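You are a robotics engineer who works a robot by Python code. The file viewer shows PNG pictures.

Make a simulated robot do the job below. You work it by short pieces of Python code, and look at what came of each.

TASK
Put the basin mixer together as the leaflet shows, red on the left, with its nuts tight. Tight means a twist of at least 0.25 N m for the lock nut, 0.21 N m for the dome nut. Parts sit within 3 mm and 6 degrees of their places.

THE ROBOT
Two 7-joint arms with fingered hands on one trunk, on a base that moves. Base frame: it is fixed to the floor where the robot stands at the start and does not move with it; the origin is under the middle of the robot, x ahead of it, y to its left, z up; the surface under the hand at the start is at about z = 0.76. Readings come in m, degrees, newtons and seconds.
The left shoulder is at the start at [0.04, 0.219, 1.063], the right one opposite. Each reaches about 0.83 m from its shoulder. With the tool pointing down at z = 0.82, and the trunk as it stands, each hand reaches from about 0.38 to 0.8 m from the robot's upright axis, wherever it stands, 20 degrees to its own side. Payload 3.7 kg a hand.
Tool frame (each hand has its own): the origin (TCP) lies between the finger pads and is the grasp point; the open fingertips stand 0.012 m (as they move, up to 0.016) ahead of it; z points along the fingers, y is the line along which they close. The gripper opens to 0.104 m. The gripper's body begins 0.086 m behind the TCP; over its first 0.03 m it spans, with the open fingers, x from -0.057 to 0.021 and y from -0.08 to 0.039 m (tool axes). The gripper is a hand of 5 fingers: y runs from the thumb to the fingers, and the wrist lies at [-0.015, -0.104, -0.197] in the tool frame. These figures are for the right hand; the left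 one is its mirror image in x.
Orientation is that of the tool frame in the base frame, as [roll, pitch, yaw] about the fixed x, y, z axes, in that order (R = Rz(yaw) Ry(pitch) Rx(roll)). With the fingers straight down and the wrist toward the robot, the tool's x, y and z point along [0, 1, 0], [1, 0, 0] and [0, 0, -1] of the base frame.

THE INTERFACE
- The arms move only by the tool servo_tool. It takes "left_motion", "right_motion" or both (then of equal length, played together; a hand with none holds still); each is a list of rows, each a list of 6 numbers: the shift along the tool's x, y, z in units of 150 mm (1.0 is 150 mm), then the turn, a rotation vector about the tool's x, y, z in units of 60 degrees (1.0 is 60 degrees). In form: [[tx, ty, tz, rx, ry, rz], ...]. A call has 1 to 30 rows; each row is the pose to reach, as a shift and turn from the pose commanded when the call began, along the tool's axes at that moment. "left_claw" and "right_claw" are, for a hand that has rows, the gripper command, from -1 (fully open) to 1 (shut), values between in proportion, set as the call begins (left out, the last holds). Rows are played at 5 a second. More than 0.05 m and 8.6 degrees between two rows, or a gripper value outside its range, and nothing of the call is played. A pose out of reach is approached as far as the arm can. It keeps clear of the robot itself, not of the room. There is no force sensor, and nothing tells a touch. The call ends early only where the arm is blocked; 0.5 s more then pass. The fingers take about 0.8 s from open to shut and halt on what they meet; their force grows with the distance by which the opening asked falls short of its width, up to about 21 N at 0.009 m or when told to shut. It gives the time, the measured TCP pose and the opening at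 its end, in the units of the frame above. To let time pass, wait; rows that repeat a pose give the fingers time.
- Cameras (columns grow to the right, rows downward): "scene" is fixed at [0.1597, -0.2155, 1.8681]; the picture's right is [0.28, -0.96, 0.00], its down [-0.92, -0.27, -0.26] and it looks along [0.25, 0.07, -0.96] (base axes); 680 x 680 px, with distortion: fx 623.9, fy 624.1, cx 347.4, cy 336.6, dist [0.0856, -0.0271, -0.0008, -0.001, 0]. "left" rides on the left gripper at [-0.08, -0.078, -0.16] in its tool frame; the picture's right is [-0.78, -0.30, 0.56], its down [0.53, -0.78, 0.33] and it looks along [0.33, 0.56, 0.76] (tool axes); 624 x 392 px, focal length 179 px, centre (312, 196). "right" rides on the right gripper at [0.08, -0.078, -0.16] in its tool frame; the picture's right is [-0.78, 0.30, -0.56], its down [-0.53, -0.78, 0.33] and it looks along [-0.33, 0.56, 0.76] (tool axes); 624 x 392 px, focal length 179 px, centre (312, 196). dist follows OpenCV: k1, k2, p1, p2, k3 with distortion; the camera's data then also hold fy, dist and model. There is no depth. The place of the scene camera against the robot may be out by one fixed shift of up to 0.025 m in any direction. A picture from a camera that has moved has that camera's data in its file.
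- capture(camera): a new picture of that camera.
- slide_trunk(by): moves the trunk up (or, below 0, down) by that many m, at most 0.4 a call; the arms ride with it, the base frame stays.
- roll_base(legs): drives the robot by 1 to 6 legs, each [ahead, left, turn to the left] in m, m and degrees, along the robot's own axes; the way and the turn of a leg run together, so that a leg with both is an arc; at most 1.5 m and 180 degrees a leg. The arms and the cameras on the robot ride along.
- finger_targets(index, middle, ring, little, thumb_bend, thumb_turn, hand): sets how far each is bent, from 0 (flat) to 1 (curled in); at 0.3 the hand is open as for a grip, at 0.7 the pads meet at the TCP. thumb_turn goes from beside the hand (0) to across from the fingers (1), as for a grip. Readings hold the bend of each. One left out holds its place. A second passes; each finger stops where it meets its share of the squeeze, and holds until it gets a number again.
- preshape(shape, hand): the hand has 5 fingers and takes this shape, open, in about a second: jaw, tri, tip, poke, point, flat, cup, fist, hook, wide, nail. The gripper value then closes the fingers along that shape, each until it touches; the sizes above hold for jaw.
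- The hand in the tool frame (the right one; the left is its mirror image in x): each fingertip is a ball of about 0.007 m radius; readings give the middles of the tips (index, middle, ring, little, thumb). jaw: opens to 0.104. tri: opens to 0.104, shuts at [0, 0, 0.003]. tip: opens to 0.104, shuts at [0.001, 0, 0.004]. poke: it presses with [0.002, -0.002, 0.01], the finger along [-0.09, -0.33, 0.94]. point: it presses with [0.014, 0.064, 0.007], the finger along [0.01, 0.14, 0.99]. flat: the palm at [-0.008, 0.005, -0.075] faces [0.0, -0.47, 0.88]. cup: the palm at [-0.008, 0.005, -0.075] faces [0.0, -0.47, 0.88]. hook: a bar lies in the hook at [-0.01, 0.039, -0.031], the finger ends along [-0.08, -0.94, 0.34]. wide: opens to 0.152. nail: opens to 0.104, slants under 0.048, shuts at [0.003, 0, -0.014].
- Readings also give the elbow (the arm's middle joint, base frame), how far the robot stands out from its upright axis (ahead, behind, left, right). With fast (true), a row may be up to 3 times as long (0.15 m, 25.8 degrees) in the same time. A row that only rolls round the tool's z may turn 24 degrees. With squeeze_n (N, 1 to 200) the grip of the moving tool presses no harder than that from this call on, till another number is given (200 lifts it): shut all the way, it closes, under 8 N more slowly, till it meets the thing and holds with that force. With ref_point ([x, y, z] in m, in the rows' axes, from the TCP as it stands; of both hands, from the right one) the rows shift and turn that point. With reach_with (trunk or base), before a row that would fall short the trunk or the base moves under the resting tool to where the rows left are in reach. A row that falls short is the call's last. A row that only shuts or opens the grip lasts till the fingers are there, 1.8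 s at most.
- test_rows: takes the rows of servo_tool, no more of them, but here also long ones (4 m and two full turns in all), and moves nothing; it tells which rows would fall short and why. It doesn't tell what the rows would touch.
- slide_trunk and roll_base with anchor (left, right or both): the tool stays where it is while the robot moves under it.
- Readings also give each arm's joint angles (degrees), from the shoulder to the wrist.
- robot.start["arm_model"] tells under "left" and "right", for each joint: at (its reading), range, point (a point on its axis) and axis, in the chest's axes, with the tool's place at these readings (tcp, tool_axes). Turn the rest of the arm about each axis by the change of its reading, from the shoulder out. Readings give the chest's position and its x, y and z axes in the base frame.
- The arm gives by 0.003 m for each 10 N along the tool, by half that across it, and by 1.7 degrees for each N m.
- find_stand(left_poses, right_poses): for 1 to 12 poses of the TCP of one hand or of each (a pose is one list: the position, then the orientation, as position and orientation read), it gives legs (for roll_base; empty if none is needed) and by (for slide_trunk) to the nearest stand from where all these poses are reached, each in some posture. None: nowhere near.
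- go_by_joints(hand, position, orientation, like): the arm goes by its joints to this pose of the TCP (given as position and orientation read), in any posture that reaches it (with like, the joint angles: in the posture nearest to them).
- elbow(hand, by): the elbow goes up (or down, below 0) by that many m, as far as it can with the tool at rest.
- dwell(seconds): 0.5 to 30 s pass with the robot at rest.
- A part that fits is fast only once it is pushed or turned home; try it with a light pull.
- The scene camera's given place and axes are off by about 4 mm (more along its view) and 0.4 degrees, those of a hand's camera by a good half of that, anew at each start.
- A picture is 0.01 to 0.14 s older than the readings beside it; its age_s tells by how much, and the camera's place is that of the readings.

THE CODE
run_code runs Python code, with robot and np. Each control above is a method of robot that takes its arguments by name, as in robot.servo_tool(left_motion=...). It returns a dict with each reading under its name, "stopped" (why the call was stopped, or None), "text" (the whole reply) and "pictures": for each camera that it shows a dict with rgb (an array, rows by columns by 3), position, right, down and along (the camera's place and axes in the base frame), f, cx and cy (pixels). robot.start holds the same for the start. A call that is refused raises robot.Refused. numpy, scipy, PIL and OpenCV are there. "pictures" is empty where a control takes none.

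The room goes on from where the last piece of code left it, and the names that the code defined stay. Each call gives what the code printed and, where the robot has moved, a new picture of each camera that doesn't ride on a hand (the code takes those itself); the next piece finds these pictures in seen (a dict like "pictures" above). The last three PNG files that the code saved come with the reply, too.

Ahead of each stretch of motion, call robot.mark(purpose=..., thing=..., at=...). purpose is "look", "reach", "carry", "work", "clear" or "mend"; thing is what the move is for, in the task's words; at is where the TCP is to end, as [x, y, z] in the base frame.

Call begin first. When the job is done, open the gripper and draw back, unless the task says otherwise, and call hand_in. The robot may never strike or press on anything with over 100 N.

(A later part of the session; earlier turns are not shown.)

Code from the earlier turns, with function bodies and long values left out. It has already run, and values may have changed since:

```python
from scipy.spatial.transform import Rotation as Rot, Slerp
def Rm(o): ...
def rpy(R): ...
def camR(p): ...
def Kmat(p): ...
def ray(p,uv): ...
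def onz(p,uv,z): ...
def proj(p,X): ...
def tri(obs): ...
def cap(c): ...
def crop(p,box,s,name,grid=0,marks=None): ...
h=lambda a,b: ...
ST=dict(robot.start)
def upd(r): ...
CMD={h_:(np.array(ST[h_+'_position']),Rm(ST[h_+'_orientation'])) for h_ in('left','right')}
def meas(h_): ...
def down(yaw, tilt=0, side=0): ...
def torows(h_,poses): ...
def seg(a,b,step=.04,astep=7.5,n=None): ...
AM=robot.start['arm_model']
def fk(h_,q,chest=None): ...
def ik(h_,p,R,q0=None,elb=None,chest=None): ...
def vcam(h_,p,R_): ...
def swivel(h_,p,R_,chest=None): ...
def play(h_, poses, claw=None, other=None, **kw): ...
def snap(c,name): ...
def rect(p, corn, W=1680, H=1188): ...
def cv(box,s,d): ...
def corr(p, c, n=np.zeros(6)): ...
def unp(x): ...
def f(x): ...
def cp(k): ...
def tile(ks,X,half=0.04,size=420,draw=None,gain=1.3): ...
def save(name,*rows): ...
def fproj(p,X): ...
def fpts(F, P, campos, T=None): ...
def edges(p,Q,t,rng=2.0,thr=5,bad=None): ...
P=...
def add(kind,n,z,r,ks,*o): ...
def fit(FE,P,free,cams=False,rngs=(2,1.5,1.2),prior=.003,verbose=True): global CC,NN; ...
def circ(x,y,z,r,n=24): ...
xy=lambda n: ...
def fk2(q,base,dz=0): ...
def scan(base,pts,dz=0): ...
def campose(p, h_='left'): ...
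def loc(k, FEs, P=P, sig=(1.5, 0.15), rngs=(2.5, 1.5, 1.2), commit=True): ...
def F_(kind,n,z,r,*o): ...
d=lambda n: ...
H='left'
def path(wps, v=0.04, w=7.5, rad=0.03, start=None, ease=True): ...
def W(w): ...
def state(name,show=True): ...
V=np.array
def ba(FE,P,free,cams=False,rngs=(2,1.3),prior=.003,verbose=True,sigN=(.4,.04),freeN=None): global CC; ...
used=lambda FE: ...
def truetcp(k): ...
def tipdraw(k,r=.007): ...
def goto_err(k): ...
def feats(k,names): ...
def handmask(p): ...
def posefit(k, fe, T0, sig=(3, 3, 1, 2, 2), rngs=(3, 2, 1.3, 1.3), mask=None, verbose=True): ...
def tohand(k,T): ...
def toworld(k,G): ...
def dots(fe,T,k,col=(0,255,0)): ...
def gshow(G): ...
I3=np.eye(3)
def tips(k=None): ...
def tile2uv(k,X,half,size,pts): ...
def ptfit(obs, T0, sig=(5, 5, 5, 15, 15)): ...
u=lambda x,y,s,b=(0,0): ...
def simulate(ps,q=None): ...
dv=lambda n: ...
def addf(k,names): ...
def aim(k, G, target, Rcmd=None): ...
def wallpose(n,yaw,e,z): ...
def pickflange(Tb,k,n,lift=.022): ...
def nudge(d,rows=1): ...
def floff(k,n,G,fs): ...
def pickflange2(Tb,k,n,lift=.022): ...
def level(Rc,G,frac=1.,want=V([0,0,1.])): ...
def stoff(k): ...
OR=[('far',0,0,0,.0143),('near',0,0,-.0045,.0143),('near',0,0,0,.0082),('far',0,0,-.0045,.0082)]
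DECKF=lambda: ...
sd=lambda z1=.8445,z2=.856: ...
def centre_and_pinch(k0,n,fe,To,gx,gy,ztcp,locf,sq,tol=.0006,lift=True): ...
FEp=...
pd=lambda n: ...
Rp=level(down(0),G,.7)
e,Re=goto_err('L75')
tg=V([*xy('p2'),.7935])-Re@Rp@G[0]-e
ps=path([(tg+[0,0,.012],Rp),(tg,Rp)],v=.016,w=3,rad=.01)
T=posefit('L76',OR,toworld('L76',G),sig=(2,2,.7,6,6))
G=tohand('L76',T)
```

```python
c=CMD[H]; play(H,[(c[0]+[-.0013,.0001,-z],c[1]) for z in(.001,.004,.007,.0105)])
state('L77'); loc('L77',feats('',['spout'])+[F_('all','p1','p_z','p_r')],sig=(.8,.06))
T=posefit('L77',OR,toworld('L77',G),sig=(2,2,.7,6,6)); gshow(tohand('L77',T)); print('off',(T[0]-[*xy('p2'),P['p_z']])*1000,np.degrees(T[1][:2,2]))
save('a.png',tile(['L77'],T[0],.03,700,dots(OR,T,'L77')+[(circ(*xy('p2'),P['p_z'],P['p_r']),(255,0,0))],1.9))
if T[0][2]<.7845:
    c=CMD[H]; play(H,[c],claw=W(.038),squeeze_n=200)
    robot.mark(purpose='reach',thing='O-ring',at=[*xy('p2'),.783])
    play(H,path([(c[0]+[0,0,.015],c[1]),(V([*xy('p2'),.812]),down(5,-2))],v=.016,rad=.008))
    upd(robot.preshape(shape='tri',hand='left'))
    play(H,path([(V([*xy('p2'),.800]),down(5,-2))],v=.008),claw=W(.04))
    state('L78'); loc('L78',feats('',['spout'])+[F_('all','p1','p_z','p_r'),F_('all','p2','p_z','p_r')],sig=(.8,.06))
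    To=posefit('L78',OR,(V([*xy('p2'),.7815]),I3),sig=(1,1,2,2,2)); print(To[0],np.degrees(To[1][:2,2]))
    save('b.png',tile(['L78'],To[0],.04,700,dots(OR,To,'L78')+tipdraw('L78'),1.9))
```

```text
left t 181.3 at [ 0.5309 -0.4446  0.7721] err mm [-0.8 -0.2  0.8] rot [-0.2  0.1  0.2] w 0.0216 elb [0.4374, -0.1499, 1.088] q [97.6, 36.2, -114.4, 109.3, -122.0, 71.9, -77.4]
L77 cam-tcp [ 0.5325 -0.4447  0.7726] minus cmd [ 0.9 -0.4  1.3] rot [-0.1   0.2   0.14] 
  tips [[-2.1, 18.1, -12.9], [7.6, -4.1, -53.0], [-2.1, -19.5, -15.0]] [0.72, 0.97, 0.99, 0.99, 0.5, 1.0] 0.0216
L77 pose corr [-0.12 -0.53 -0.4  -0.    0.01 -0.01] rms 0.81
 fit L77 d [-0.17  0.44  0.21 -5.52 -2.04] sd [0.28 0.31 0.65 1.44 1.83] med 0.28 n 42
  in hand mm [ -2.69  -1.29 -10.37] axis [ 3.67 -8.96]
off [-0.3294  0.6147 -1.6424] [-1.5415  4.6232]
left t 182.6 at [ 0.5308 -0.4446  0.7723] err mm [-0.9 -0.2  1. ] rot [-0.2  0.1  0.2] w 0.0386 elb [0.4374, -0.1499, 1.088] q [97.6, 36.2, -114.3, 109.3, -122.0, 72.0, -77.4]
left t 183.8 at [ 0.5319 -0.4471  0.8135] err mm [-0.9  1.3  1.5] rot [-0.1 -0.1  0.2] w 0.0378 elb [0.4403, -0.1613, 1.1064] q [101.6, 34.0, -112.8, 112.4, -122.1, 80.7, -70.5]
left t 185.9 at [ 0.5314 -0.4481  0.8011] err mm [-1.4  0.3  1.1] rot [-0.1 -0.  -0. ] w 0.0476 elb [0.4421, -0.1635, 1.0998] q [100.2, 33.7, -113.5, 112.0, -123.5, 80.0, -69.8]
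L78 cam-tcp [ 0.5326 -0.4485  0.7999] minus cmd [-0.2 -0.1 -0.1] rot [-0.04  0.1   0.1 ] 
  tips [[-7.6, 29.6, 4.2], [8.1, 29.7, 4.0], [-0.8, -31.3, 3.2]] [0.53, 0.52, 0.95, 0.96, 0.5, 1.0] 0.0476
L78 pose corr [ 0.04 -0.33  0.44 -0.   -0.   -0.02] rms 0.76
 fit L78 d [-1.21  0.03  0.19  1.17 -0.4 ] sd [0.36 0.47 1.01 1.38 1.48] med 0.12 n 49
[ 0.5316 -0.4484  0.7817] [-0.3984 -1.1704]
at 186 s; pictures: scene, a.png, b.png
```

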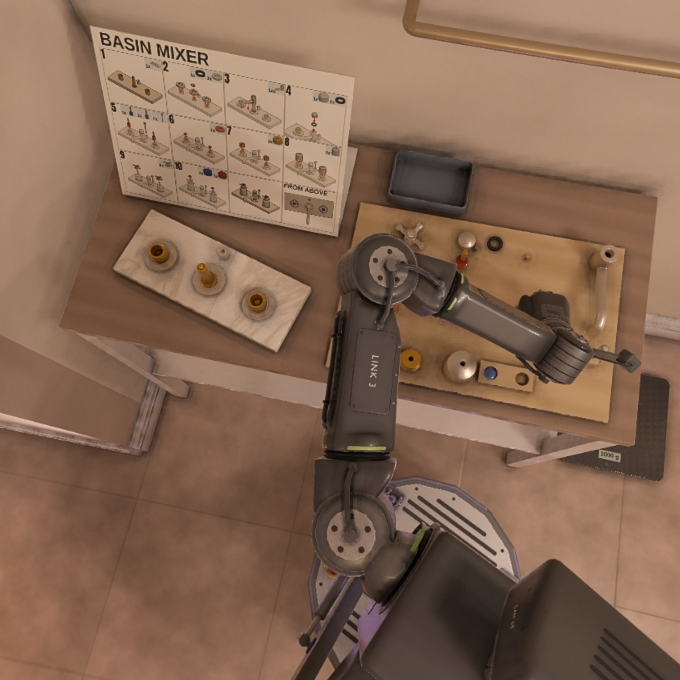

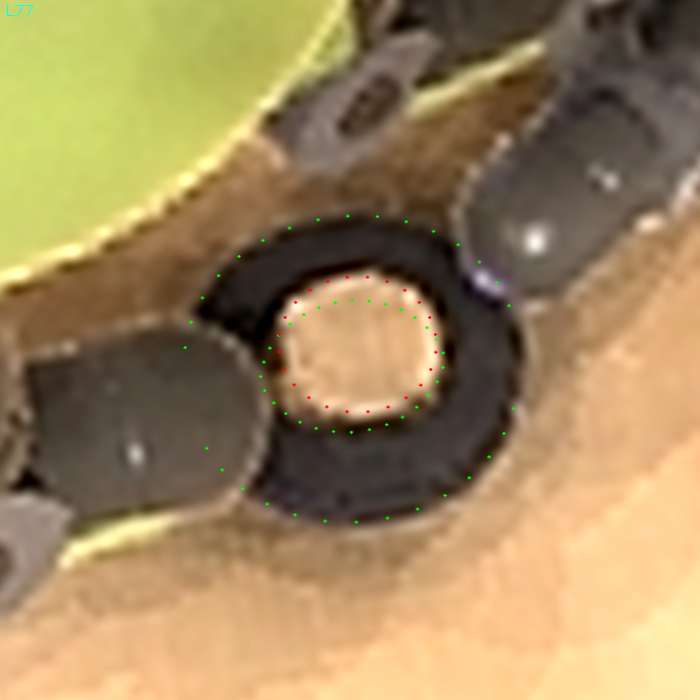

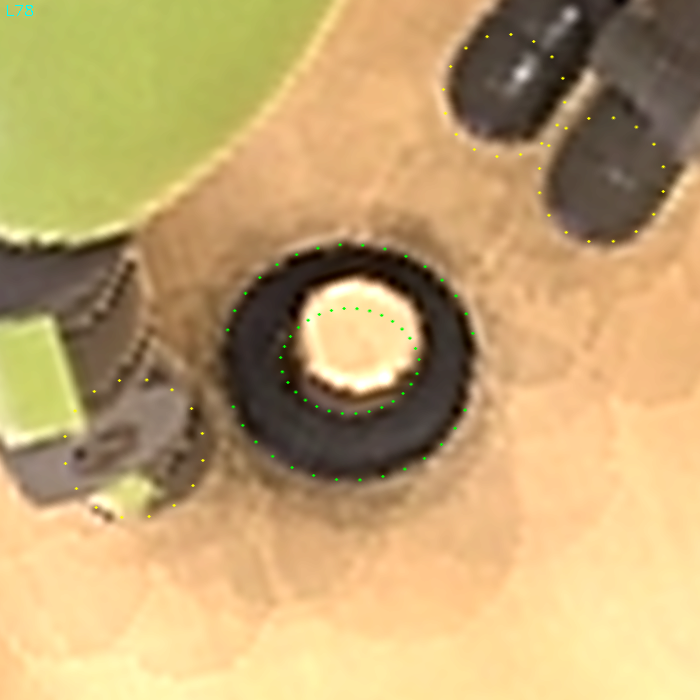

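```python
ORo=OR[:3]
To=(To[0],I3)
To,k=centre_and_pinch('L78','L79',OR[:2],To,0,.0003,.7822,lambda:feats('',['spout'])+[F_('all','p1','p_z','p_r'),F_('all','p2','p_z','p_r')],3,tol=.0012)
play(H,[CMD[H]],claw=1,squeeze_n=3); state('L80'); loc('L80',feats('',['spout'])+[F_('all','p1','p_z','p_r'),F_('all','p2','p_z','p_r')],sig=(.8,.06))
T=posefit('L80',ORo,To,sig=(2,2,.5,3,3)); G=tohand('L80',T); gshow(G)
robot.mark(purpose='carry',thing='O-ring',at=[*xy('stud'),.80])
c=CMD[H]; play(H,[(c[0]+[0,0,z],c[1]) for z in(.003,.007,.013,.022)])
state('L81'); T=posefit('L81',OR,toworld('L81',G),sig=(2,2,1,8,8)); G=tohand('L81',T); gshow(G)
save('a.png',np.hstack([tile([k],truetcp(k)[0],.035,700,dots(OR,T,k) if k=='L81' else None,1.8) for k in('L80','L81')]))
```

```text
left t 187.1 at [ 0.5322 -0.4493  0.7852] err mm [ 0.1 -1.4  3.3] rot [-0.1 -0.  -0.1] w 0.04 elb [0.4436, -0.1657, 1.0909] q [98.2, 33.1, -114.4, 111.2, -125.7, 79.1, -68.6]
L79a pose corr [-1.15  0.73 -0.38  0.    0.02 -0.  ] rms 0.9
 fit L79a d [ 0.05  0.04  0.01  0.01 -0.  ] sd [0.17 0.15 0.1  0.1  0.1 ] med 0.15 n 30
  in hand mm [ 1.51 -0.8   1.62] axis [-0.08 -2.09]
  z 0.7832906268752824
left t 187.8 at [ 0.5303 -0.4464  0.7839] err mm [-0.6  0.1  2. ] rot [-0.1 -0.  -0. ] w 0.04 elb [0.4412, -0.1663, 1.0922] q [98.2, 33.5, -114.5, 111.8, -125.9, 79.2, -68.4]
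L79b pose corr [ 0.79 -0.2  -1.17 -0.    0.   -0.  ] rms 1.03
 fit L79b d [-0.15  0.2   0.01  0.   -0.  ] sd [0.15 0.15 0.1  0.1  0.1 ] med 0.11 n 30
  in hand mm [-1.01  0.08  1.52] axis [-0.08 -2.07]
  z 0.783230003093786
left t 189.1 at [ 0.5305 -0.4463  0.7839] err mm [-0.4  0.2  2. ] rot [-0.1 -0.  -0. ] w 0.0223 elb [0.4412, -0.1663, 1.0922] q [98.3, 33.5, -114.5, 111.8, -125.9, 79.2, -68.5]
L80 cam-tcp [ 0.5309 -0.4468  0.7844] minus cmd [-0.  -0.3  2.5] rot [-0.07  0.07 -0.02] 
  tips [[-9.3, 18.4, 3.7], [9.0, 18.1, 3.9], [0.3, -19.3, 3.0]] [0.62, 0.62, 0.96, 0.97, 0.61, 1.0] 0.0223
L80 pose corr [ 1.09 -0.28 -1.3  -0.    0.   -0.01] rms 1.02
 fit L80 d [ 0.26 -0.52 -0.04  2.31  1.73] sd [0.24 0.26 0.48 1.43 1.73] med 0.14 n 41
  in hand mm [-1.53 -0.29  1.43] axis [-2.52 -0.56]
left t 190.4 at [ 0.5307 -0.4464  0.8066] err mm [-0.2  0.1  2.7] rot [-0.1 -0.  -0. ] w 0.0218 elb [0.441, -0.1615, 1.1053] q [101.7, 33.7, -114.1, 112.6, -122.4, 79.9, -69.6]
L81 cam-tcp [ 0.5314 -0.449   0.8044] minus cmd [ 0.5 -2.5  0.5] rot [-0.07 -0.08  0.02] 
  tips [[-9.3, 18.4, 3.7], [9.0, 18.1, 3.9], [0.3, -19.3, 3.0]] [0.62, 0.62, 0.99, 1.0, 0.61, 1.0] 0.0218
 fit L81 d [-0.16  0.19 -0.15  2.49 -4.74] sd [0.34 0.41 0.84 1.67 1.72] med 0.19 n 56
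  in hand mm [-1.33 -0.43  1.58] axis [-4.58 -5.48]
at 190 s; pictures: scene, a.png
```

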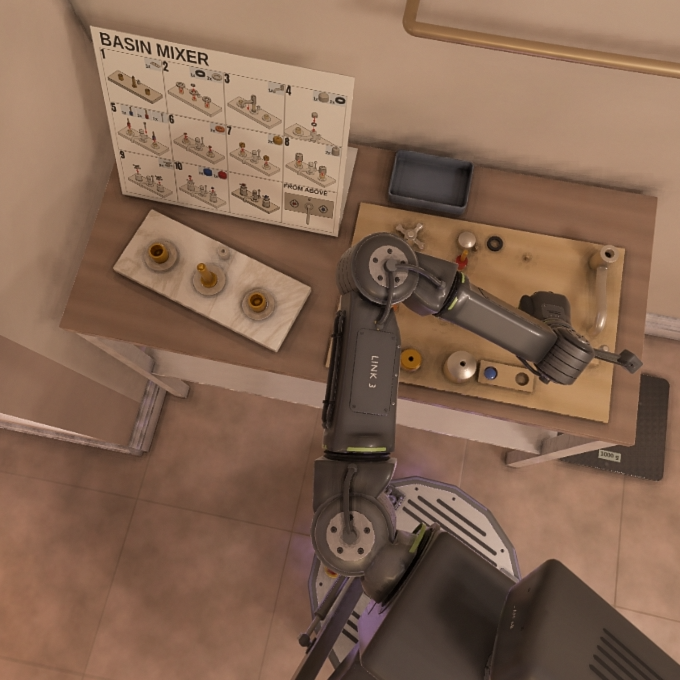

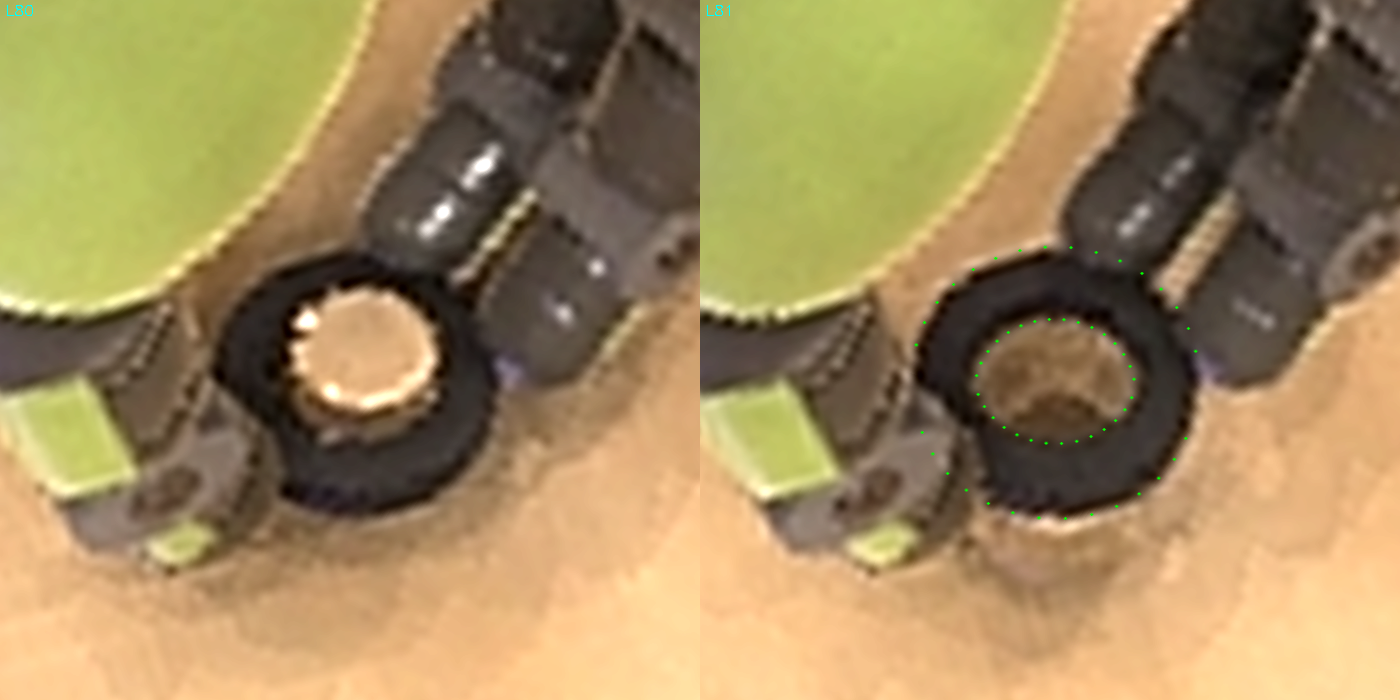

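```python
def soft(wps,v=.034,w=7,rad=.04,nin=3,nout=3,start=None,hold=1):
    dense=path(wps,v=v/10,w=w/10,rad=rad,start=start,ease=False); m=len(dense)
    n=max(1,int(np.ceil(m/10+(nin+nout)/2))); wt=np.ones(n)
    for i in range(min(nin,n)): wt[i]*=(i+1)/(nin+1)
    for i in range(min(nout,n)): wt[n-1-i]*=(i+1)/(nout+1)
    idx=np.clip(np.round(np.cumsum(wt)/wt.sum()*m).astype(int)-1,0,m-1)
    return [dense[i] for i in idx]+[dense[-1]]*hold
def unbias(G,b=(1.5,1.8)): return (G[0],Rot.from_rotvec(np.radians([b[1],-b[0],0])).as_matrix()@G[1])
Gu=unbias(G); gshow(Gu)
Rv=level(down(45),Gu,.8); e=V([-.0008,-.0005,-.002]); tg=V([*xy('stud'),.868])-Rv@G[0]-e
c=CMD[H]
ps=soft([(c[0]+[0,.03,.075],c[1]),(V([.53,-.15,.885]),down(20,-2)),(V([tg[0],tg[1],.89]),Rv),(tg,Rv)],v=.033); simulate(ps)
play(H,ps)
p=state('L82'); loc('L82',DECKF(),sig=(.8,.06))
T=posefit('L82',OR,toworld('L82',G),sig=(2,2,.6,5,5)); G=tohand('L82',T); gshow(G); print('off',(T[0]-[*xy('stud'),.857])*1000,np.degrees(T[1][:2,2]))
save('a.png',tile(['L82'],T[0]-[0,0,.02],.045,800,dots(OR,T,'L82')+sd(.847),1.6))
```

```text
in hand mm [-1.33 -0.43  1.58] axis [-3.09 -3.69]
sim: rows 24 margin 15.6 elbow ymax 0.088 end q [ 121.  122. -100.  104. -125.   84. -136.] [0.1051 0.0824 0.9771]
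left t 196.4 at [0.463  0.1454 0.872 ] err mm [-2.5  0.8  0.5] rot [-0.3 -0.1  0.2] w 0.0218 elb [0.1052, 0.0812, 0.9731] q [122.5, 122.5, -100.4, 104.7, -124.8, 84.8, -136.0]
L82 cam-tcp [0.4639 0.1439 0.8708] minus cmd [-1.6 -0.7 -0.7] rot [-0.29  0.01  0.19] 
  tips [[-9.3, 18.4, 3.7], [9.0, 18.1, 3.9], [0.3, -19.3, 3.0]] [0.62, 0.62, 0.99, 1.0, 0.61, 1.0] 0.0218
L82 pose corr [-0.66 -0.04  0.12 -0.    0.01 -0.  ] rms 0.39
 fit L82 d [ 0.32  0.16 -0.08  1.85  0.1 ] sd [0.15 0.32 0.56 1.45 1.84] med 0.21 n 54
  in hand mm [-1.44 -0.08  1.65] axis [-5.94 -6.7 ]
off [-1.192  -0.0728 12.3225] [-0.1735 -4.8443]
at 196 s; pictures: scene, a.png
```

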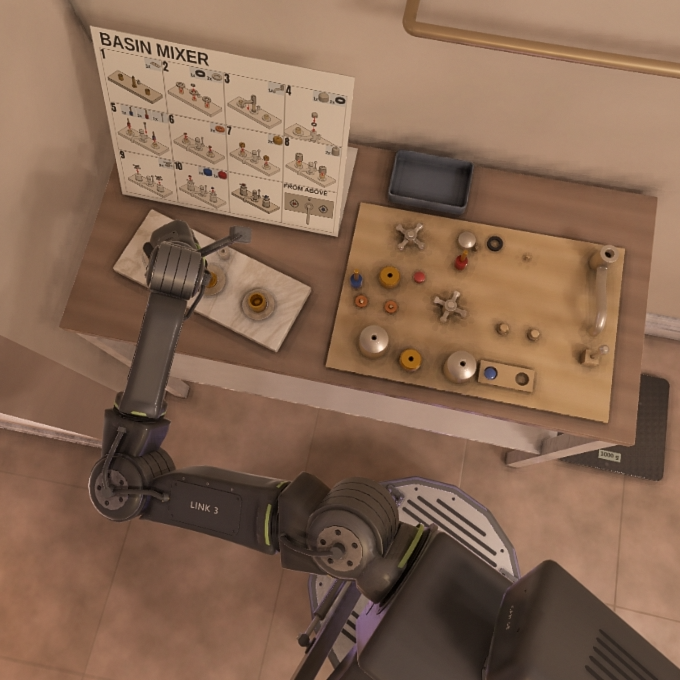

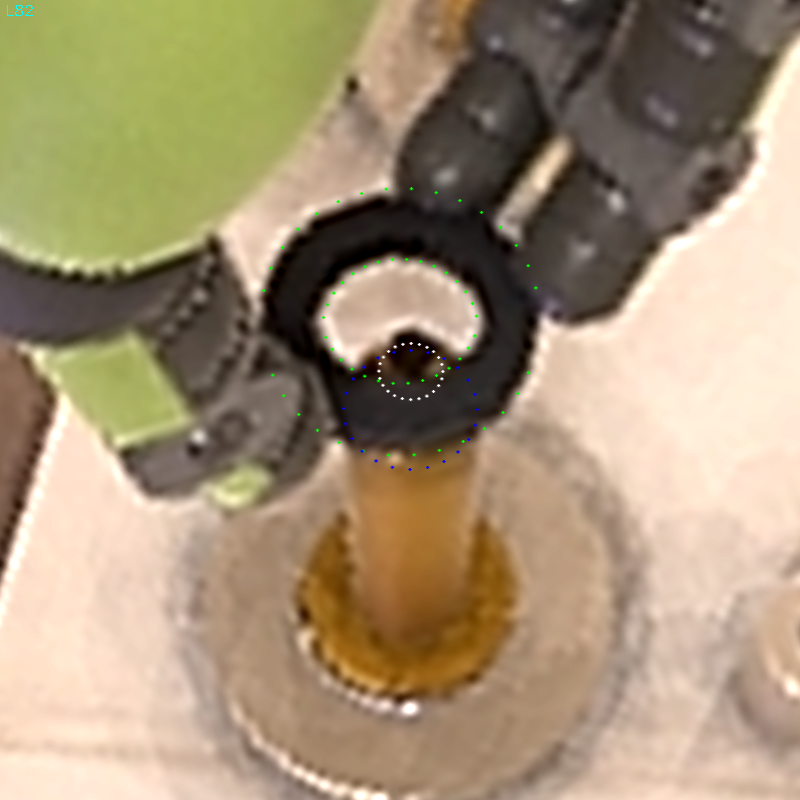

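```python
def ooff(k,G,fe=ORo):
    state(k,False); loc(k,DECKF()+[F_('cyl','stud',.80,'s_r',.825)],sig=(.8,.06))
    T=posefit(k,fe,toworld(k,G),sig=(1,1,.4,3,3)); gshow(tohand(k,T)); o=T[0]-[*xy('stud'),.847]; print('off',o*1000,np.degrees(T[1][:2,2])); return T,o
c=CMD[H]; play(H,path([(c[0]+[.0012,0,-.0135],c[1])],v=.006))
T,o=ooff('L83',G)
save('a.png',tile(['L83'],T[0],.03,800,dots(OR,T,'L83')+sd(.847,.859),1.8))
```

```text
left t 197.5 at [0.4658 0.1443 0.8566] err mm [-0.9 -0.3 -1.4] rot [-0.3 -0.1  0.2] w 0.0218 elb [0.1022, 0.0772, 0.9688] q [123.0, 122.9, -102.8, 104.7, -125.7, 83.0, -135.3]
L83 pose corr [-0.22 -0.61  0.51 -0.    0.   -0.  ] rms 0.6
 fit L83 d [-0.03 -0.05 -0.1  -3.27  0.01] sd [0.18 0.25 0.38 1.65 2.14] med 0.2 n 41
  in hand mm [-1.45 -0.13  1.76] axis [-3.66 -4.4 ]
off [ 1.1136 -1.1962  8.0658] [-0.1951 -1.6127]
at 198 s; pictures: scene, a.png
```

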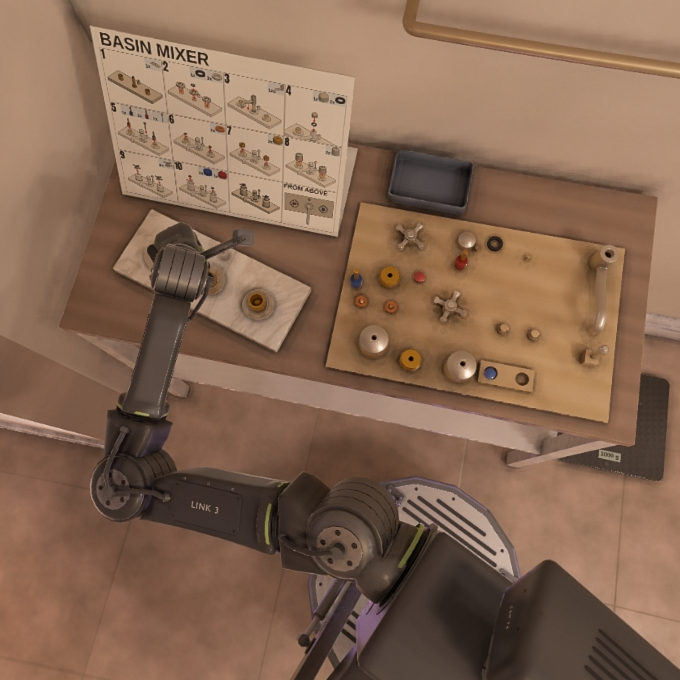

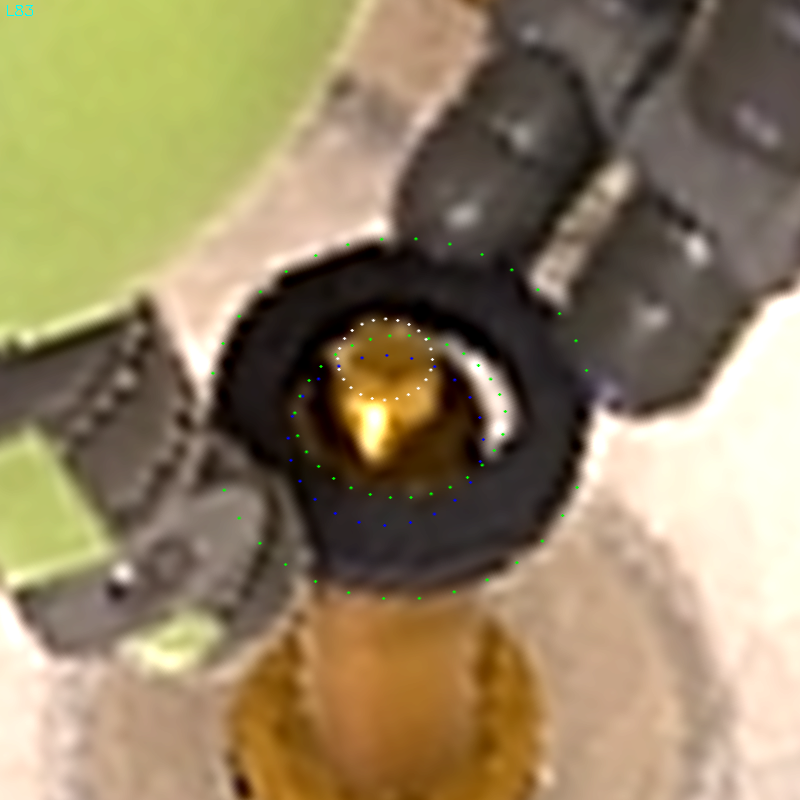

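```python
G=tohand('L83',T)
c=CMD[H]; play(H,[(c[0]+[-.0009,.001,-z],c[1]) for z in(.001,.003,.005,.008,.011)])
T,o=ooff('L84',G,OR[1:3])
save('a.png',tile(['L84'],T[0],.03,800,dots(OR,T,'L84')+sd(.847,.859),1.8))
```

```text
left t 198.8 at [0.4634 0.1457 0.8468] err mm [-2.4  0.1 -0.2] rot [-0.3 -0.1  0.2] w 0.0218 elb [0.1004, 0.0807, 0.9682] q [122.5, 123.6, -104.1, 104.5, -126.1, 81.2, -135.0]
L84 pose corr [-1.33 -0.48  0.15 -0.    0.    0.  ] rms 0.61
 fit L84 d [ 0.5   1.65  0.18 -2.88 -0.49] sd [0.21 0.3  0.39 2.72 2.65] med 0.45 n 23
  in hand mm [-0.65  1.37  1.46] axis [-1.29 -2.72]
off [ 0.8017  1.9521 -1.5484] [-0.6847  1.3442]
at 199 s; pictures: scene, a.png
```

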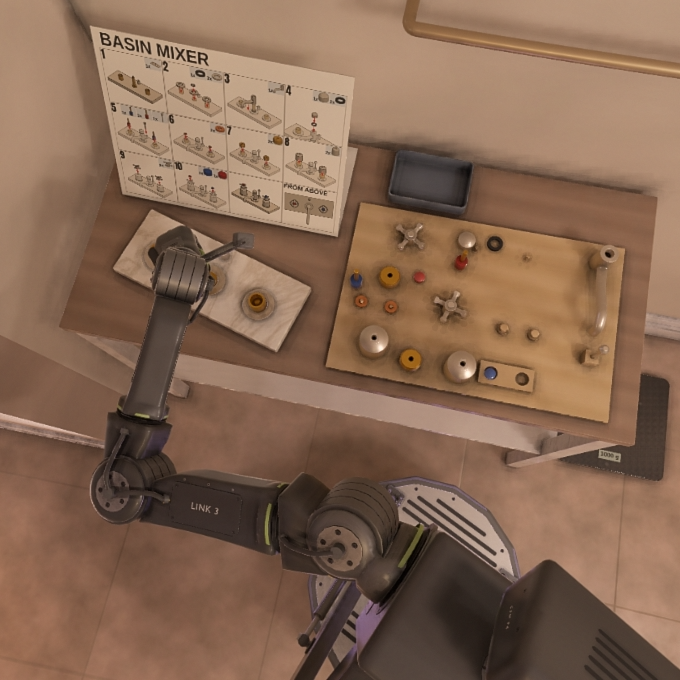

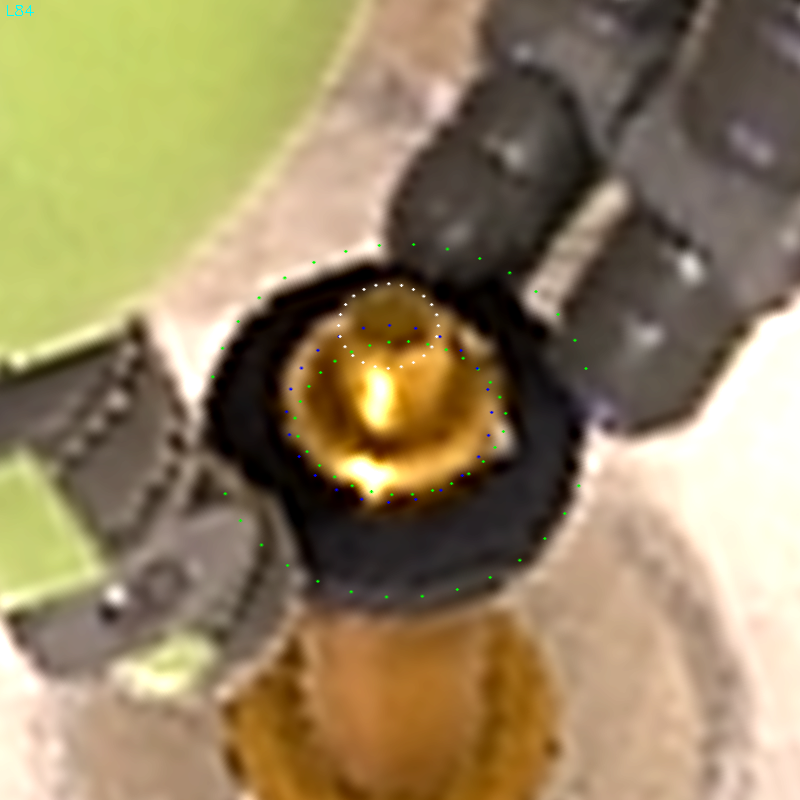

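```python
c=CMD[H]; play(H,path([(c[0]+[-.0003,-.0003,-.044],c[1])],v=.008))
state('L85'); loc('L85',DECKF(),sig=(.8,.06))
robot.mark(purpose='clear',thing='O-ring',at=list(CMD[H][0]+[0,0,.1]))
c=CMD[H]; play(H,[c],claw=W(.048),squeeze_n=200)
play(H,path([(c[0]+[0,0,.095],c[1])],v=.035))
state('L86'); loc('L86',DECKF()+[F_('cyl','stud',.81,'s_r',.84)],sig=(.8,.06))
T=posefit('L86',[('near',0,0,-.0045,.0143),('far',0,0,0,.0143)],(V([*xy('stud'),.7925]),I3),sig=(.5,.5,3,2,2)); print(T[0],np.degrees(T[1][:2,2]))
save('a.png',tile(['L85','L86'],[*xy('stud'),.80],.045,800,dots(OR,T,'L86'),1.7))
```

```text
left t 200.5 at [0.4639 0.1455 0.8025] err mm [-1.6  0.2 -0.5] rot [-0.3 -0.1  0.2] w 0.0218 elb [0.0921, 0.0732, 0.9588] q [123.3, 125.6, -111.5, 103.7, -129.1, 74.7, -133.1]
L85 cam-tcp [0.4653 0.1442 0.8033] minus cmd [-0.2 -1.1  0.3] rot [-0.39 -0.    0.15] 
  tips [[-9.3, 18.4, 3.7], [9.2, 16.4, 4.0], [0.3, -19.3, 3.0]] [0.62, 0.62, 0.99, 1.0, 0.61, 1.0] 0.0218
L85 pose corr [-0.82  0.01 -0.33 -0.    0.   -0.  ] rms 0.47
left t 201.8 at [0.464  0.1453 0.8026] err mm [-1.5  0.  -0.4] rot [-0.3 -0.1  0.2] w 0.0471 elb [0.0921, 0.0732, 0.9588] q [123.3, 125.6, -111.5, 103.8, -129.1, 74.7, -133.2]
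left t 203.2 at [0.4629 0.1446 0.8976] err mm [-2.6 -0.7 -0.4] rot [-0.4 -0.1  0. ] w 0.0469 elb [0.1133, 0.0821, 0.9762] q [122.9, 120.6, -96.2, 104.4, -123.5, 89.3, -137.2]
L86 cam-tcp [0.4635 0.144  0.8977] minus cmd [-2.  -1.3 -0.3] rot [-0.33  0.    0.02] 
  tips [[-9.0, 30.5, 4.0], [9.7, 31.0, 4.9], [0.4, -31.6, 3.1]] [0.52, 0.51, 0.95, 0.96, 0.53, 1.0] 0.0469
L86 pose corr [ 0.06 -0.95  0.12 -0.01 -0.    0.01] rms 0.55
 fit L86 d [ 0.71  0.12  4.11  0.78 -0.35] sd [0.21 0.42 1.25 1.93 1.95] med 0.23 n 28
[0.466  0.1429 0.7966] [-0.3463 -0.7782]
at 203 s; pictures: scene, a.png
```

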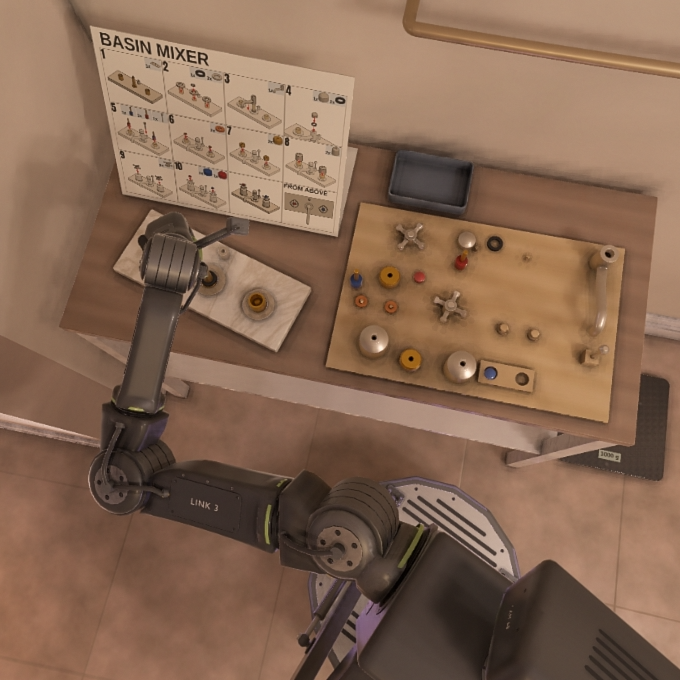

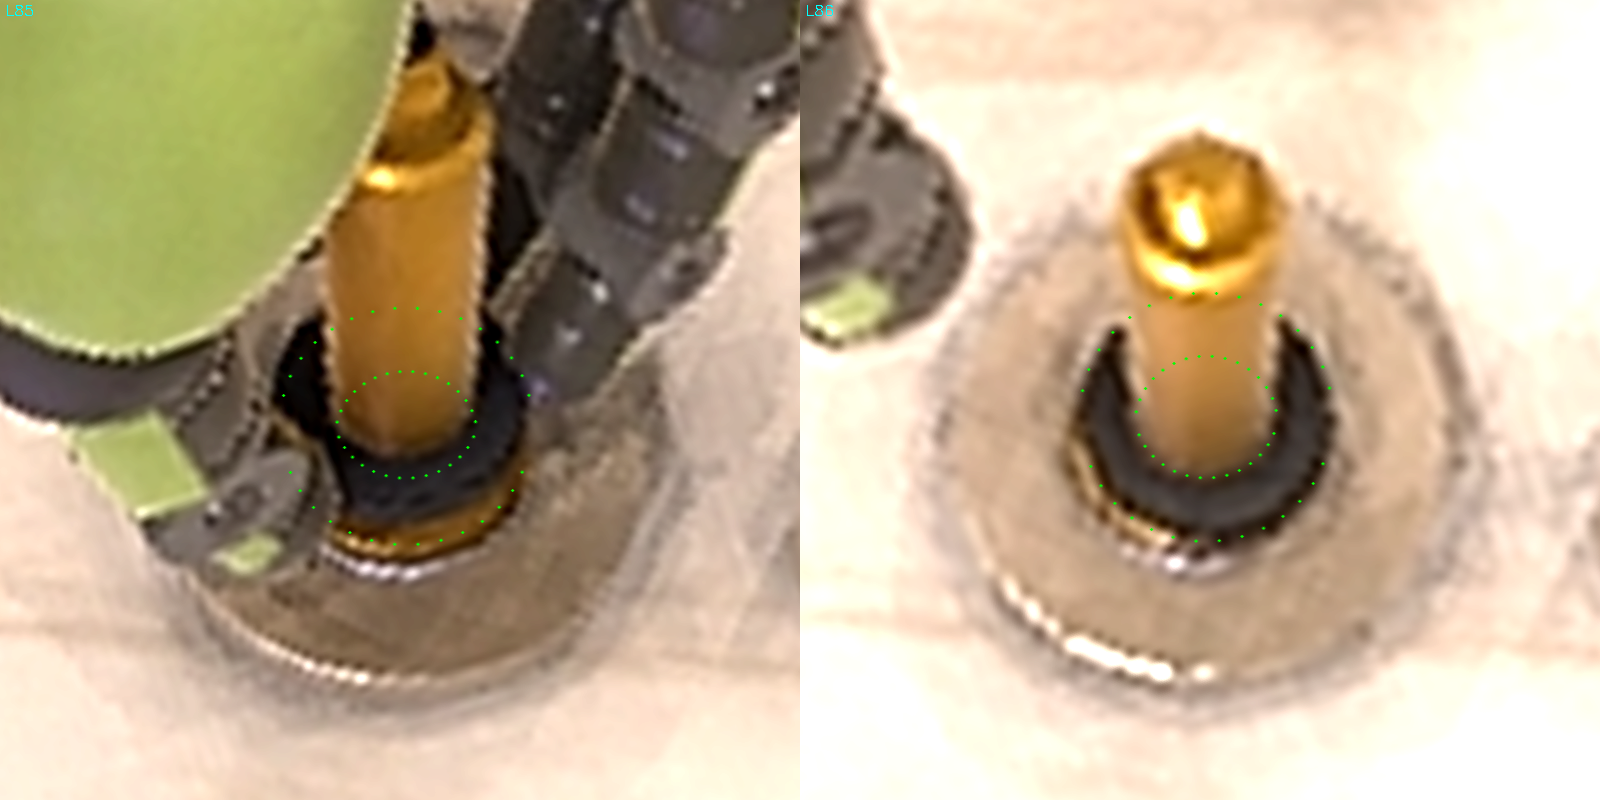

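```python
ks=['L3','L13','L17','L36','L42','L66','L71','L78','R16','R75','S70','L1']
save('a.png',tile(ks[:4],[.65,-.54,.79],.09,420,None,1.5),tile(ks[4:8],[.65,-.54,.79],.09,420,None,1.5),tile(ks[8:],[.65,-.54,.79],.09,420,None,1.5))
```

```text
at 203 s; pictures: a.png
```

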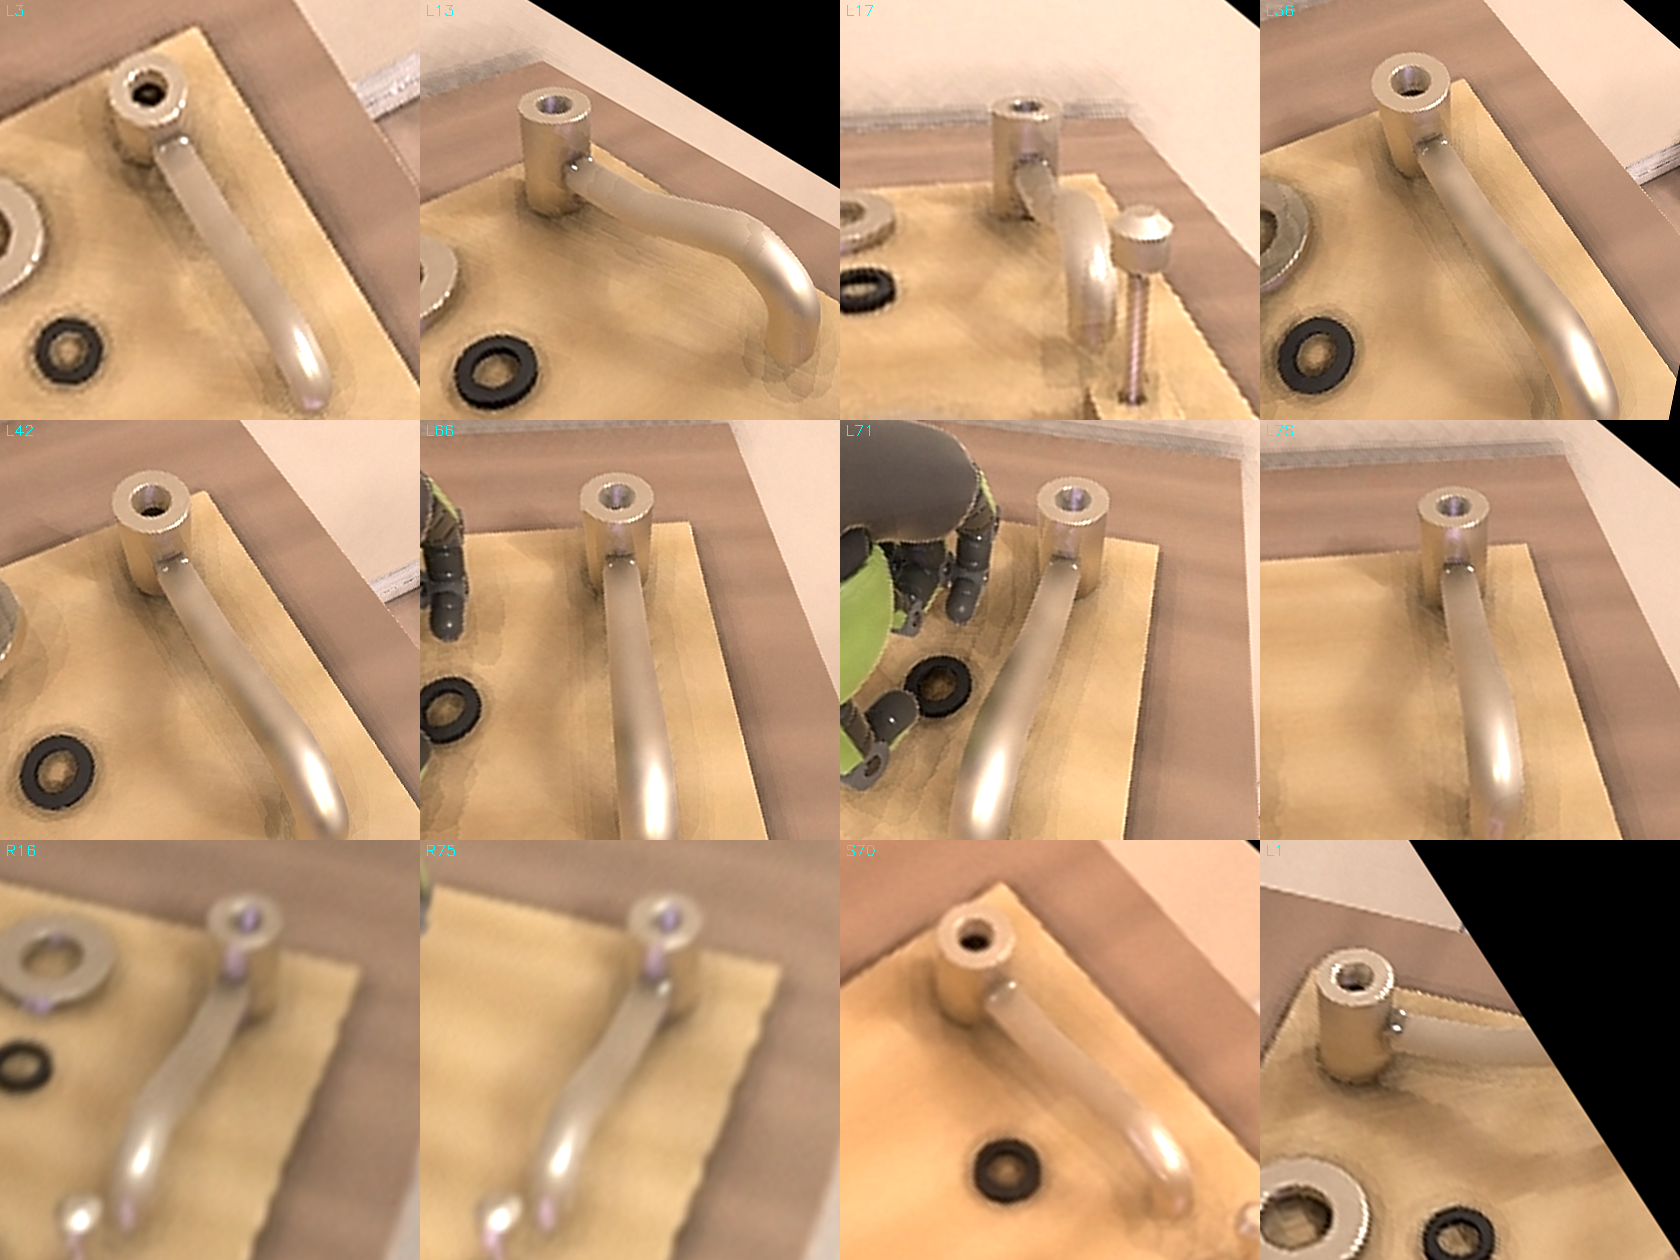

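```python
Xc=[.65,-.54,.79]
def tl(k,pts): return tile2uv(k,Xc,.09,420,pts)
hub=V([*xy('spout'),0])
# plane from the nozzle bend's highlight-free centre line
def planehit(k,uv,az):
    n=V([-np.sin(np.radians(az)),np.cos(np.radians(az)),0]); o,v=ray(cp(k),uv); X=o+v*((hub-o)@n)/(v@n); return np.hypot(*(X-hub)[:2]),X[2]
print(tri([(cp('L13'),tl('L13',[(372,352)])[0]),(cp('L3'),tl('L3',[(313,398)])[0]),(cp('S70'),tl('S70',[(330,362)])[0]),(cp('L17'),tl('L17',[(250,335)])[0])]))
for az in(184,186):
    print(az,[tuple(np.round(planehit('L13',u_,az),4)) for u_ in tl('L13',[(160,178),(200,203),(260,222),(320,240),(360,275),(375,315),(372,352)])])
    for k,pts in(('L66',[(199,155),(210,270),(231,380)]),('L71',[(218,165),(180,265),(143,380)])):
        print('  ',k,[tuple(np.round(planehit(k,u_,az),4)) for u_ in tl(k,pts)])
def seeds(p,R_):
    out=[]
    for j1,j3 in((80,-70),(100,-100),(120,-125),(140,-145)):
        q0=np.array([j1,60,j3,100,-120,70,-100.]); q,e_,el=ik(H,p,R_,q0); out.append((q.round(0).tolist(),round(e_,1),el.round(2).tolist()))
    return out
for yaw in(15,5): print(yaw,*seeds(V([*xy('spout'),.812]),down(yaw)),sep='\n   ')
for yaw in(10,-5): print('stud',yaw,*seeds(V([*xy('stud'),.87]),down(yaw)),sep='\n   ')
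```

```text
(array([ 0.562 , -0.545 ,  0.7826]), [1.4, 1.8, 2.4, 0.7])
184 [(np.float64(0.0165), np.float64(0.7894)), (np.float64(0.0457), np.float64(0.792)), (np.float64(0.0819), np.float64(0.8041)), (np.float64(0.1106), np.float64(0.8141)), (np.float64(0.1283), np.float64(0.8108)), (np.float64(0.1369), np.float64(0.7989)), (np.float64(0.1392), np.float64(0.7821))]
   L66 [(np.float64(0.0028), np.float64(0.7669)), (np.float64(0.0773), np.float64(0.7874)), (np.float64(0.1339), np.float64(0.8492))]
   L71 [(np.float64(0.027), np.float64(0.7937)), (np.float64(0.0856), np.float64(0.802)), (np.float64(0.1258), np.float64(0.7993))]
186 [(np.float64(0.0157), np.float64(0.7887)), (np.float64(0.0438), np.float64(0.7901)), (np.float64(0.0793), np.float64(0.801)), (np.float64(0.1079), np.float64(0.8101)), (np.float64(0.1258), np.float64(0.8061)), (np.float64(0.1345), np.float64(0.7934)), (np.float64(0.1368), np.float64(0.7759))]
   L66 [(np.float64(0.0015), np.float64(0.7684)), (np.float64(0.0531), np.float64(0.7398)), (np.float64(0.1191), np.float64(0.7856))]
   L71 [(np.float64(0.032), np.float64(0.7991)), (np.float64(0.0938), np.float64(0.8169)), (np.float64(0.131), np.float64(0.8206))]
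15
   ([83.0, 9.0, -86.0, 50.0, -134.0, 80.0, -100.0], np.float64(0.0), [0.44, -0.3, 1.02])
   ([89.0, 8.0, -101.0, 50.0, -120.0, 75.0, -96.0], np.float64(0.0), [0.44, -0.3, 1.05])
   ([95.0, 7.0, -114.0, 50.0, -109.0, 69.0, -93.0], np.float64(0.0), [0.44, -0.31, 1.08])
   ([99.0, 4.0, -125.0, 50.0, -100.0, 65.0, -92.0], np.float64(0.0), [0.43, -0.32, 1.1])
5
   ([82.0, 13.0, -85.0, 56.0, -133.0, 75.0, -108.0], np.float64(0.0), [0.44, -0.28, 1.02])
   ([90.0, 12.0, -101.0, 56.0, -120.0, 69.0, -103.0], np.float64(0.0), [0.44, -0.28, 1.05])
   ([96.0, 10.0, -114.0, 56.0, -110.0, 63.0, -100.0], np.float64(0.0), [0.44, -0.29, 1.08])
   ([100.0, 8.0, -125.0, 56.0, -101.0, 58.0, -98.0], np.float64(0.0), [0.44, -0.3, 1.1])
stud
   10
   ([77.0, 125.0, -84.0, 101.0, -90.0, 47.0, -171.0], np.float64(7.7), [0.07, 0.09, 1.1])
   ([77.0, 125.0, -84.0, 101.0, -90.0, 47.0, -171.0], np.float64(7.7), [0.07, 0.09, 1.1])
   ([77.0, 125.0, -84.0, 101.0, -90.0, 47.0, -171.0], np.float64(7.7), [0.07, 0.09, 1.1])
   ([77.0, 125.0, -84.0, 101.0, -90.0, 47.0, -171.0], np.float64(7.7), [0.07, 0.09, 1.09])
stud
   -5
   ([61.0, 126.0, -80.0, 107.0, -90.0, 35.0, -171.0], np.float64(62.9), [0.08, 0.08, 1.14])
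   ([61.0, 126.0, -80.0, 107.0, -90.0, 35.0, -171.0], np.float64(62.9), [0.08, 0.08, 1.14])
   ([61.0, 126.0, -80.0, 107.0, -90.0, 35.0, -171.0], np.float64(62.9), [0.08, 0.08, 1.14])
   ([61.0, 126.0, -80.0, 107.0, -90.0, 35.0, -171.0], np.float64(62.9), [0.08, 0.08, 1.14])
at 203 s; pictures: none, as the robot has not moved
```

```python
def scan2(base,pts,dz=0):
    sv=ST['chest axes']; ST['chest axes']=Rm([0,0,base[2]]).T.tolist(); c=np.array([base[0],base[1],1.062+dz]); rg=np.array(AM['left']['range'])
    sh=c+Rm([0,0,base[2]])@[.04,.22,0]; yaws=range(-60,111,15); print('shoulder',sh,'\n'+' '*22+' '.join('%4d'%y for y in yaws))
    for n,p in pts:
        p=np.array(p); az=np.degrees(np.arctan2(*(p-sh)[1::-1])); s=''
        for y in yaws:
            q,e,el=ik('left',p,down(y),[100,60,-105,100,-122,75,-100],None,c); s+='%s '%('   .' if e>1 else '%4d'%np.min(np.minimum(q-rg[:,0],rg[:,1]-q)))
        print('%6s az %4d d %.3f'%(n,az,np.linalg.norm((p-sh)[:2])),s)
    ST['chest axes']=sv
pts=[('stud',[.465,.143,.84]),('studhi',[.465,.143,.92]),('vL',[.485,.243,.82]),('vR',[.446,.043,.82]),('dome',[.676,-.29,.78]),('rod',[.51,-.545,.86]),('peg',[.533,-.448,.78]),('hA',[.652,-.187,.79]),('shA',[.436,-.177,.79]),('nutB',[.425,-.249,.78]),('wA',[.506,-.134,.78])]
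scan2((-.015,-.27,-14),pts)
```

```text
shoulder [ 0.077  -0.0662  1.062 ] 
                       -60  -45  -30  -15    0   15   30   45   60   75   90  105
  stud az   28 d 0.441    1    1    .    .   19   25   23   23   21   13    6    2 
studhi az   28 d 0.441    1    1    .    .   15   26   24   19   10    2    1    1 
    vL az   37 d 0.512    1    1    1    .    .   22   41   35   34   26   19   13 
    vR az   16 d 0.385    1    1    .   18   14   12   11   13   13    7    3    1 
  dome az  -20 d 0.639    .    .   18   43   42   38   31   23    .    .    .    . 
   rod az  -47 d 0.646   10   20   16   12    6    .    .    .    .    .    .    . 
   peg az  -39 d 0.595   10   36   33   29   24   19   13    5    .    .    .    . 
    hA az  -11 d 0.588    .    .   17   42   40   38   37   29   22   16   14    . 
   shA az  -17 d 0.376    6   16   13   11   11   13   13    7    4    4    5    7 
  nutB az  -27 d 0.393   22   18   15   15   17   17   10    5    3    3    5    7 
    wA az   -8 d 0.434    .   13   27   25   24   25   24   17   11    7    5    4
at 203 s; pictures: none, as the robot has not moved
```

```python
robot.mark(purpose='reach',thing='O-ring',at=[*xy('oA'),.761])
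upd(robot.preshape(shape='nail',hand='left'))
Rg=down(25); tg=V([*xy('oA'),.775])-Rg@V([-.002,-.0012,0])-V([.001,-.001,.001])
c=CMD[H]
ps=soft([(V([.58,-.12,.90]),down(30)),(tg+[0,-.01,.11],Rg),(tg,Rg)],v=.046,nin=2,nout=3); simulate(ps)
play(H,ps,claw=W(.038),squeeze_n=200)
p=state('L87'); LFo=lambda:feats('',['spout'])+[F_('all','p2','p_z','p_r')]+feats('',['oA']); loc('L87',LFo(),sig=(.8,.06)); print(goto_err('L87')[0])
To=posefit('L87',OR,(V([*xy('oA'),.7732]),I3),sig=(1,1,.1,.1,.1)); gshow(tohand('L87',To))
To,k=centre_and_pinch('L87','L88',OR,To,-.0020,-.0015,.7596,LFo,3,tol=.0009)
save('a.png',tile([k],[*xy('oA'),.775],.07,700,tipdraw(k),1.6))
```

```text
sim: rows 18 margin 24.7 elbow ymax 0.09 end q [  94.   38. -113.   82. -123.   72.  -81.] [ 0.437  -0.137   1.0679]
left t 210.5 at [ 0.6875 -0.3415  0.7747] err mm [-0.1 -1.7  0.7] rot [-0.4 -0.2  0.5] w 0.0374 elb [0.4363, -0.1379, 1.0736] q [96.0, 38.3, -115.8, 82.8, -121.4, 71.0, -78.9]
L87 cam-tcp [ 0.688  -0.3432  0.7742] minus cmd [ 0.4 -3.5  0.2] rot [-0.26 -0.02  0.39] 
  tips [[-1.9, 27.2, -12.5], [9.3, -4.4, -47.3], [-1.7, -27.1, -15.1]] [0.65, 0.93, 0.95, 0.96, 0.45, 1.0] 0.0374
L87 pose corr [ 0.33  0.21  0.11  0.   -0.   -0.  ] rms 0.3
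[ 0.0007 -0.0032  0.0003]
 fit L87 d [-0.01 -0.01  0.02  0.03 -0.01] sd [0.12 0.13 0.1  0.1  0.1 ] med 0.25 n 60
  in hand mm [-0.08 -0.01  1.13] axis [-0.27 -0.11]
left t 211.6 at [ 0.6872 -0.3373  0.7613] err mm [-1.   0.1  2. ] rot [-0.3 -0.1  0.3] w 0.0376 elb [0.4366, -0.1392, 1.0697] q [94.6, 38.5, -116.3, 82.5, -122.6, 69.8, -78.1]
L88a pose corr [-0.46 -0.23 -0.32 -0.    0.    0.  ] rms 0.33
 fit L88a d [ 0.09  0.13  0.03  0.03 -0.01] sd [0.11 0.12 0.1  0.1  0.1 ] med 0.23 n 60
  in hand mm [ -4.2   -1.55 -12.61] axis [-0.39 -0.11]
  z 0.7606132506762368
left t 212.3 at [ 0.6898 -0.3406  0.7609] err mm [ 0.7 -1.2  1.6] rot [-0.3 -0.1  0.3] w 0.0377 elb [0.4375, -0.1387, 1.0715] q [94.4, 38.0, -116.1, 81.9, -122.5, 69.8, -78.2]
L88b pose corr [-0.6  -0.1  -1.17 -0.    0.    0.  ] rms 0.65
 fit L88b d [ 0.07 -0.01  0.03  0.03 -0.01] sd [0.12 0.13 0.1  0.1  0.1 ] med 0.36 n 60
  in hand mm [ -1.06  -1.23 -11.46] axis [-0.49 -0.17]
  z 0.7618040228815492
left t 212.9 at [ 0.6898 -0.3403  0.7609] err mm [ 0.9 -1.9  1.6] rot [-0.3 -0.1  0.3] w 0.0377 elb [0.4375, -0.1387, 1.0715] q [94.4, 38.1, -116.1, 82.0, -122.5, 69.8, -78.3]
L88c pose corr [-0.4  -0.06 -1.14 -0.    0.    0.  ] rms 0.58
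 fit L88c d [ 0.08  0.06  0.03  0.03 -0.01] sd [0.12 0.13 0.1  0.1  0.1 ] med 0.29 n 60
  in hand mm [ -1.23  -1.39 -11.47] axis [-0.52 -0.2 ]
  z 0.7618197766625554
at 213 s; pictures: scene, a.png
```

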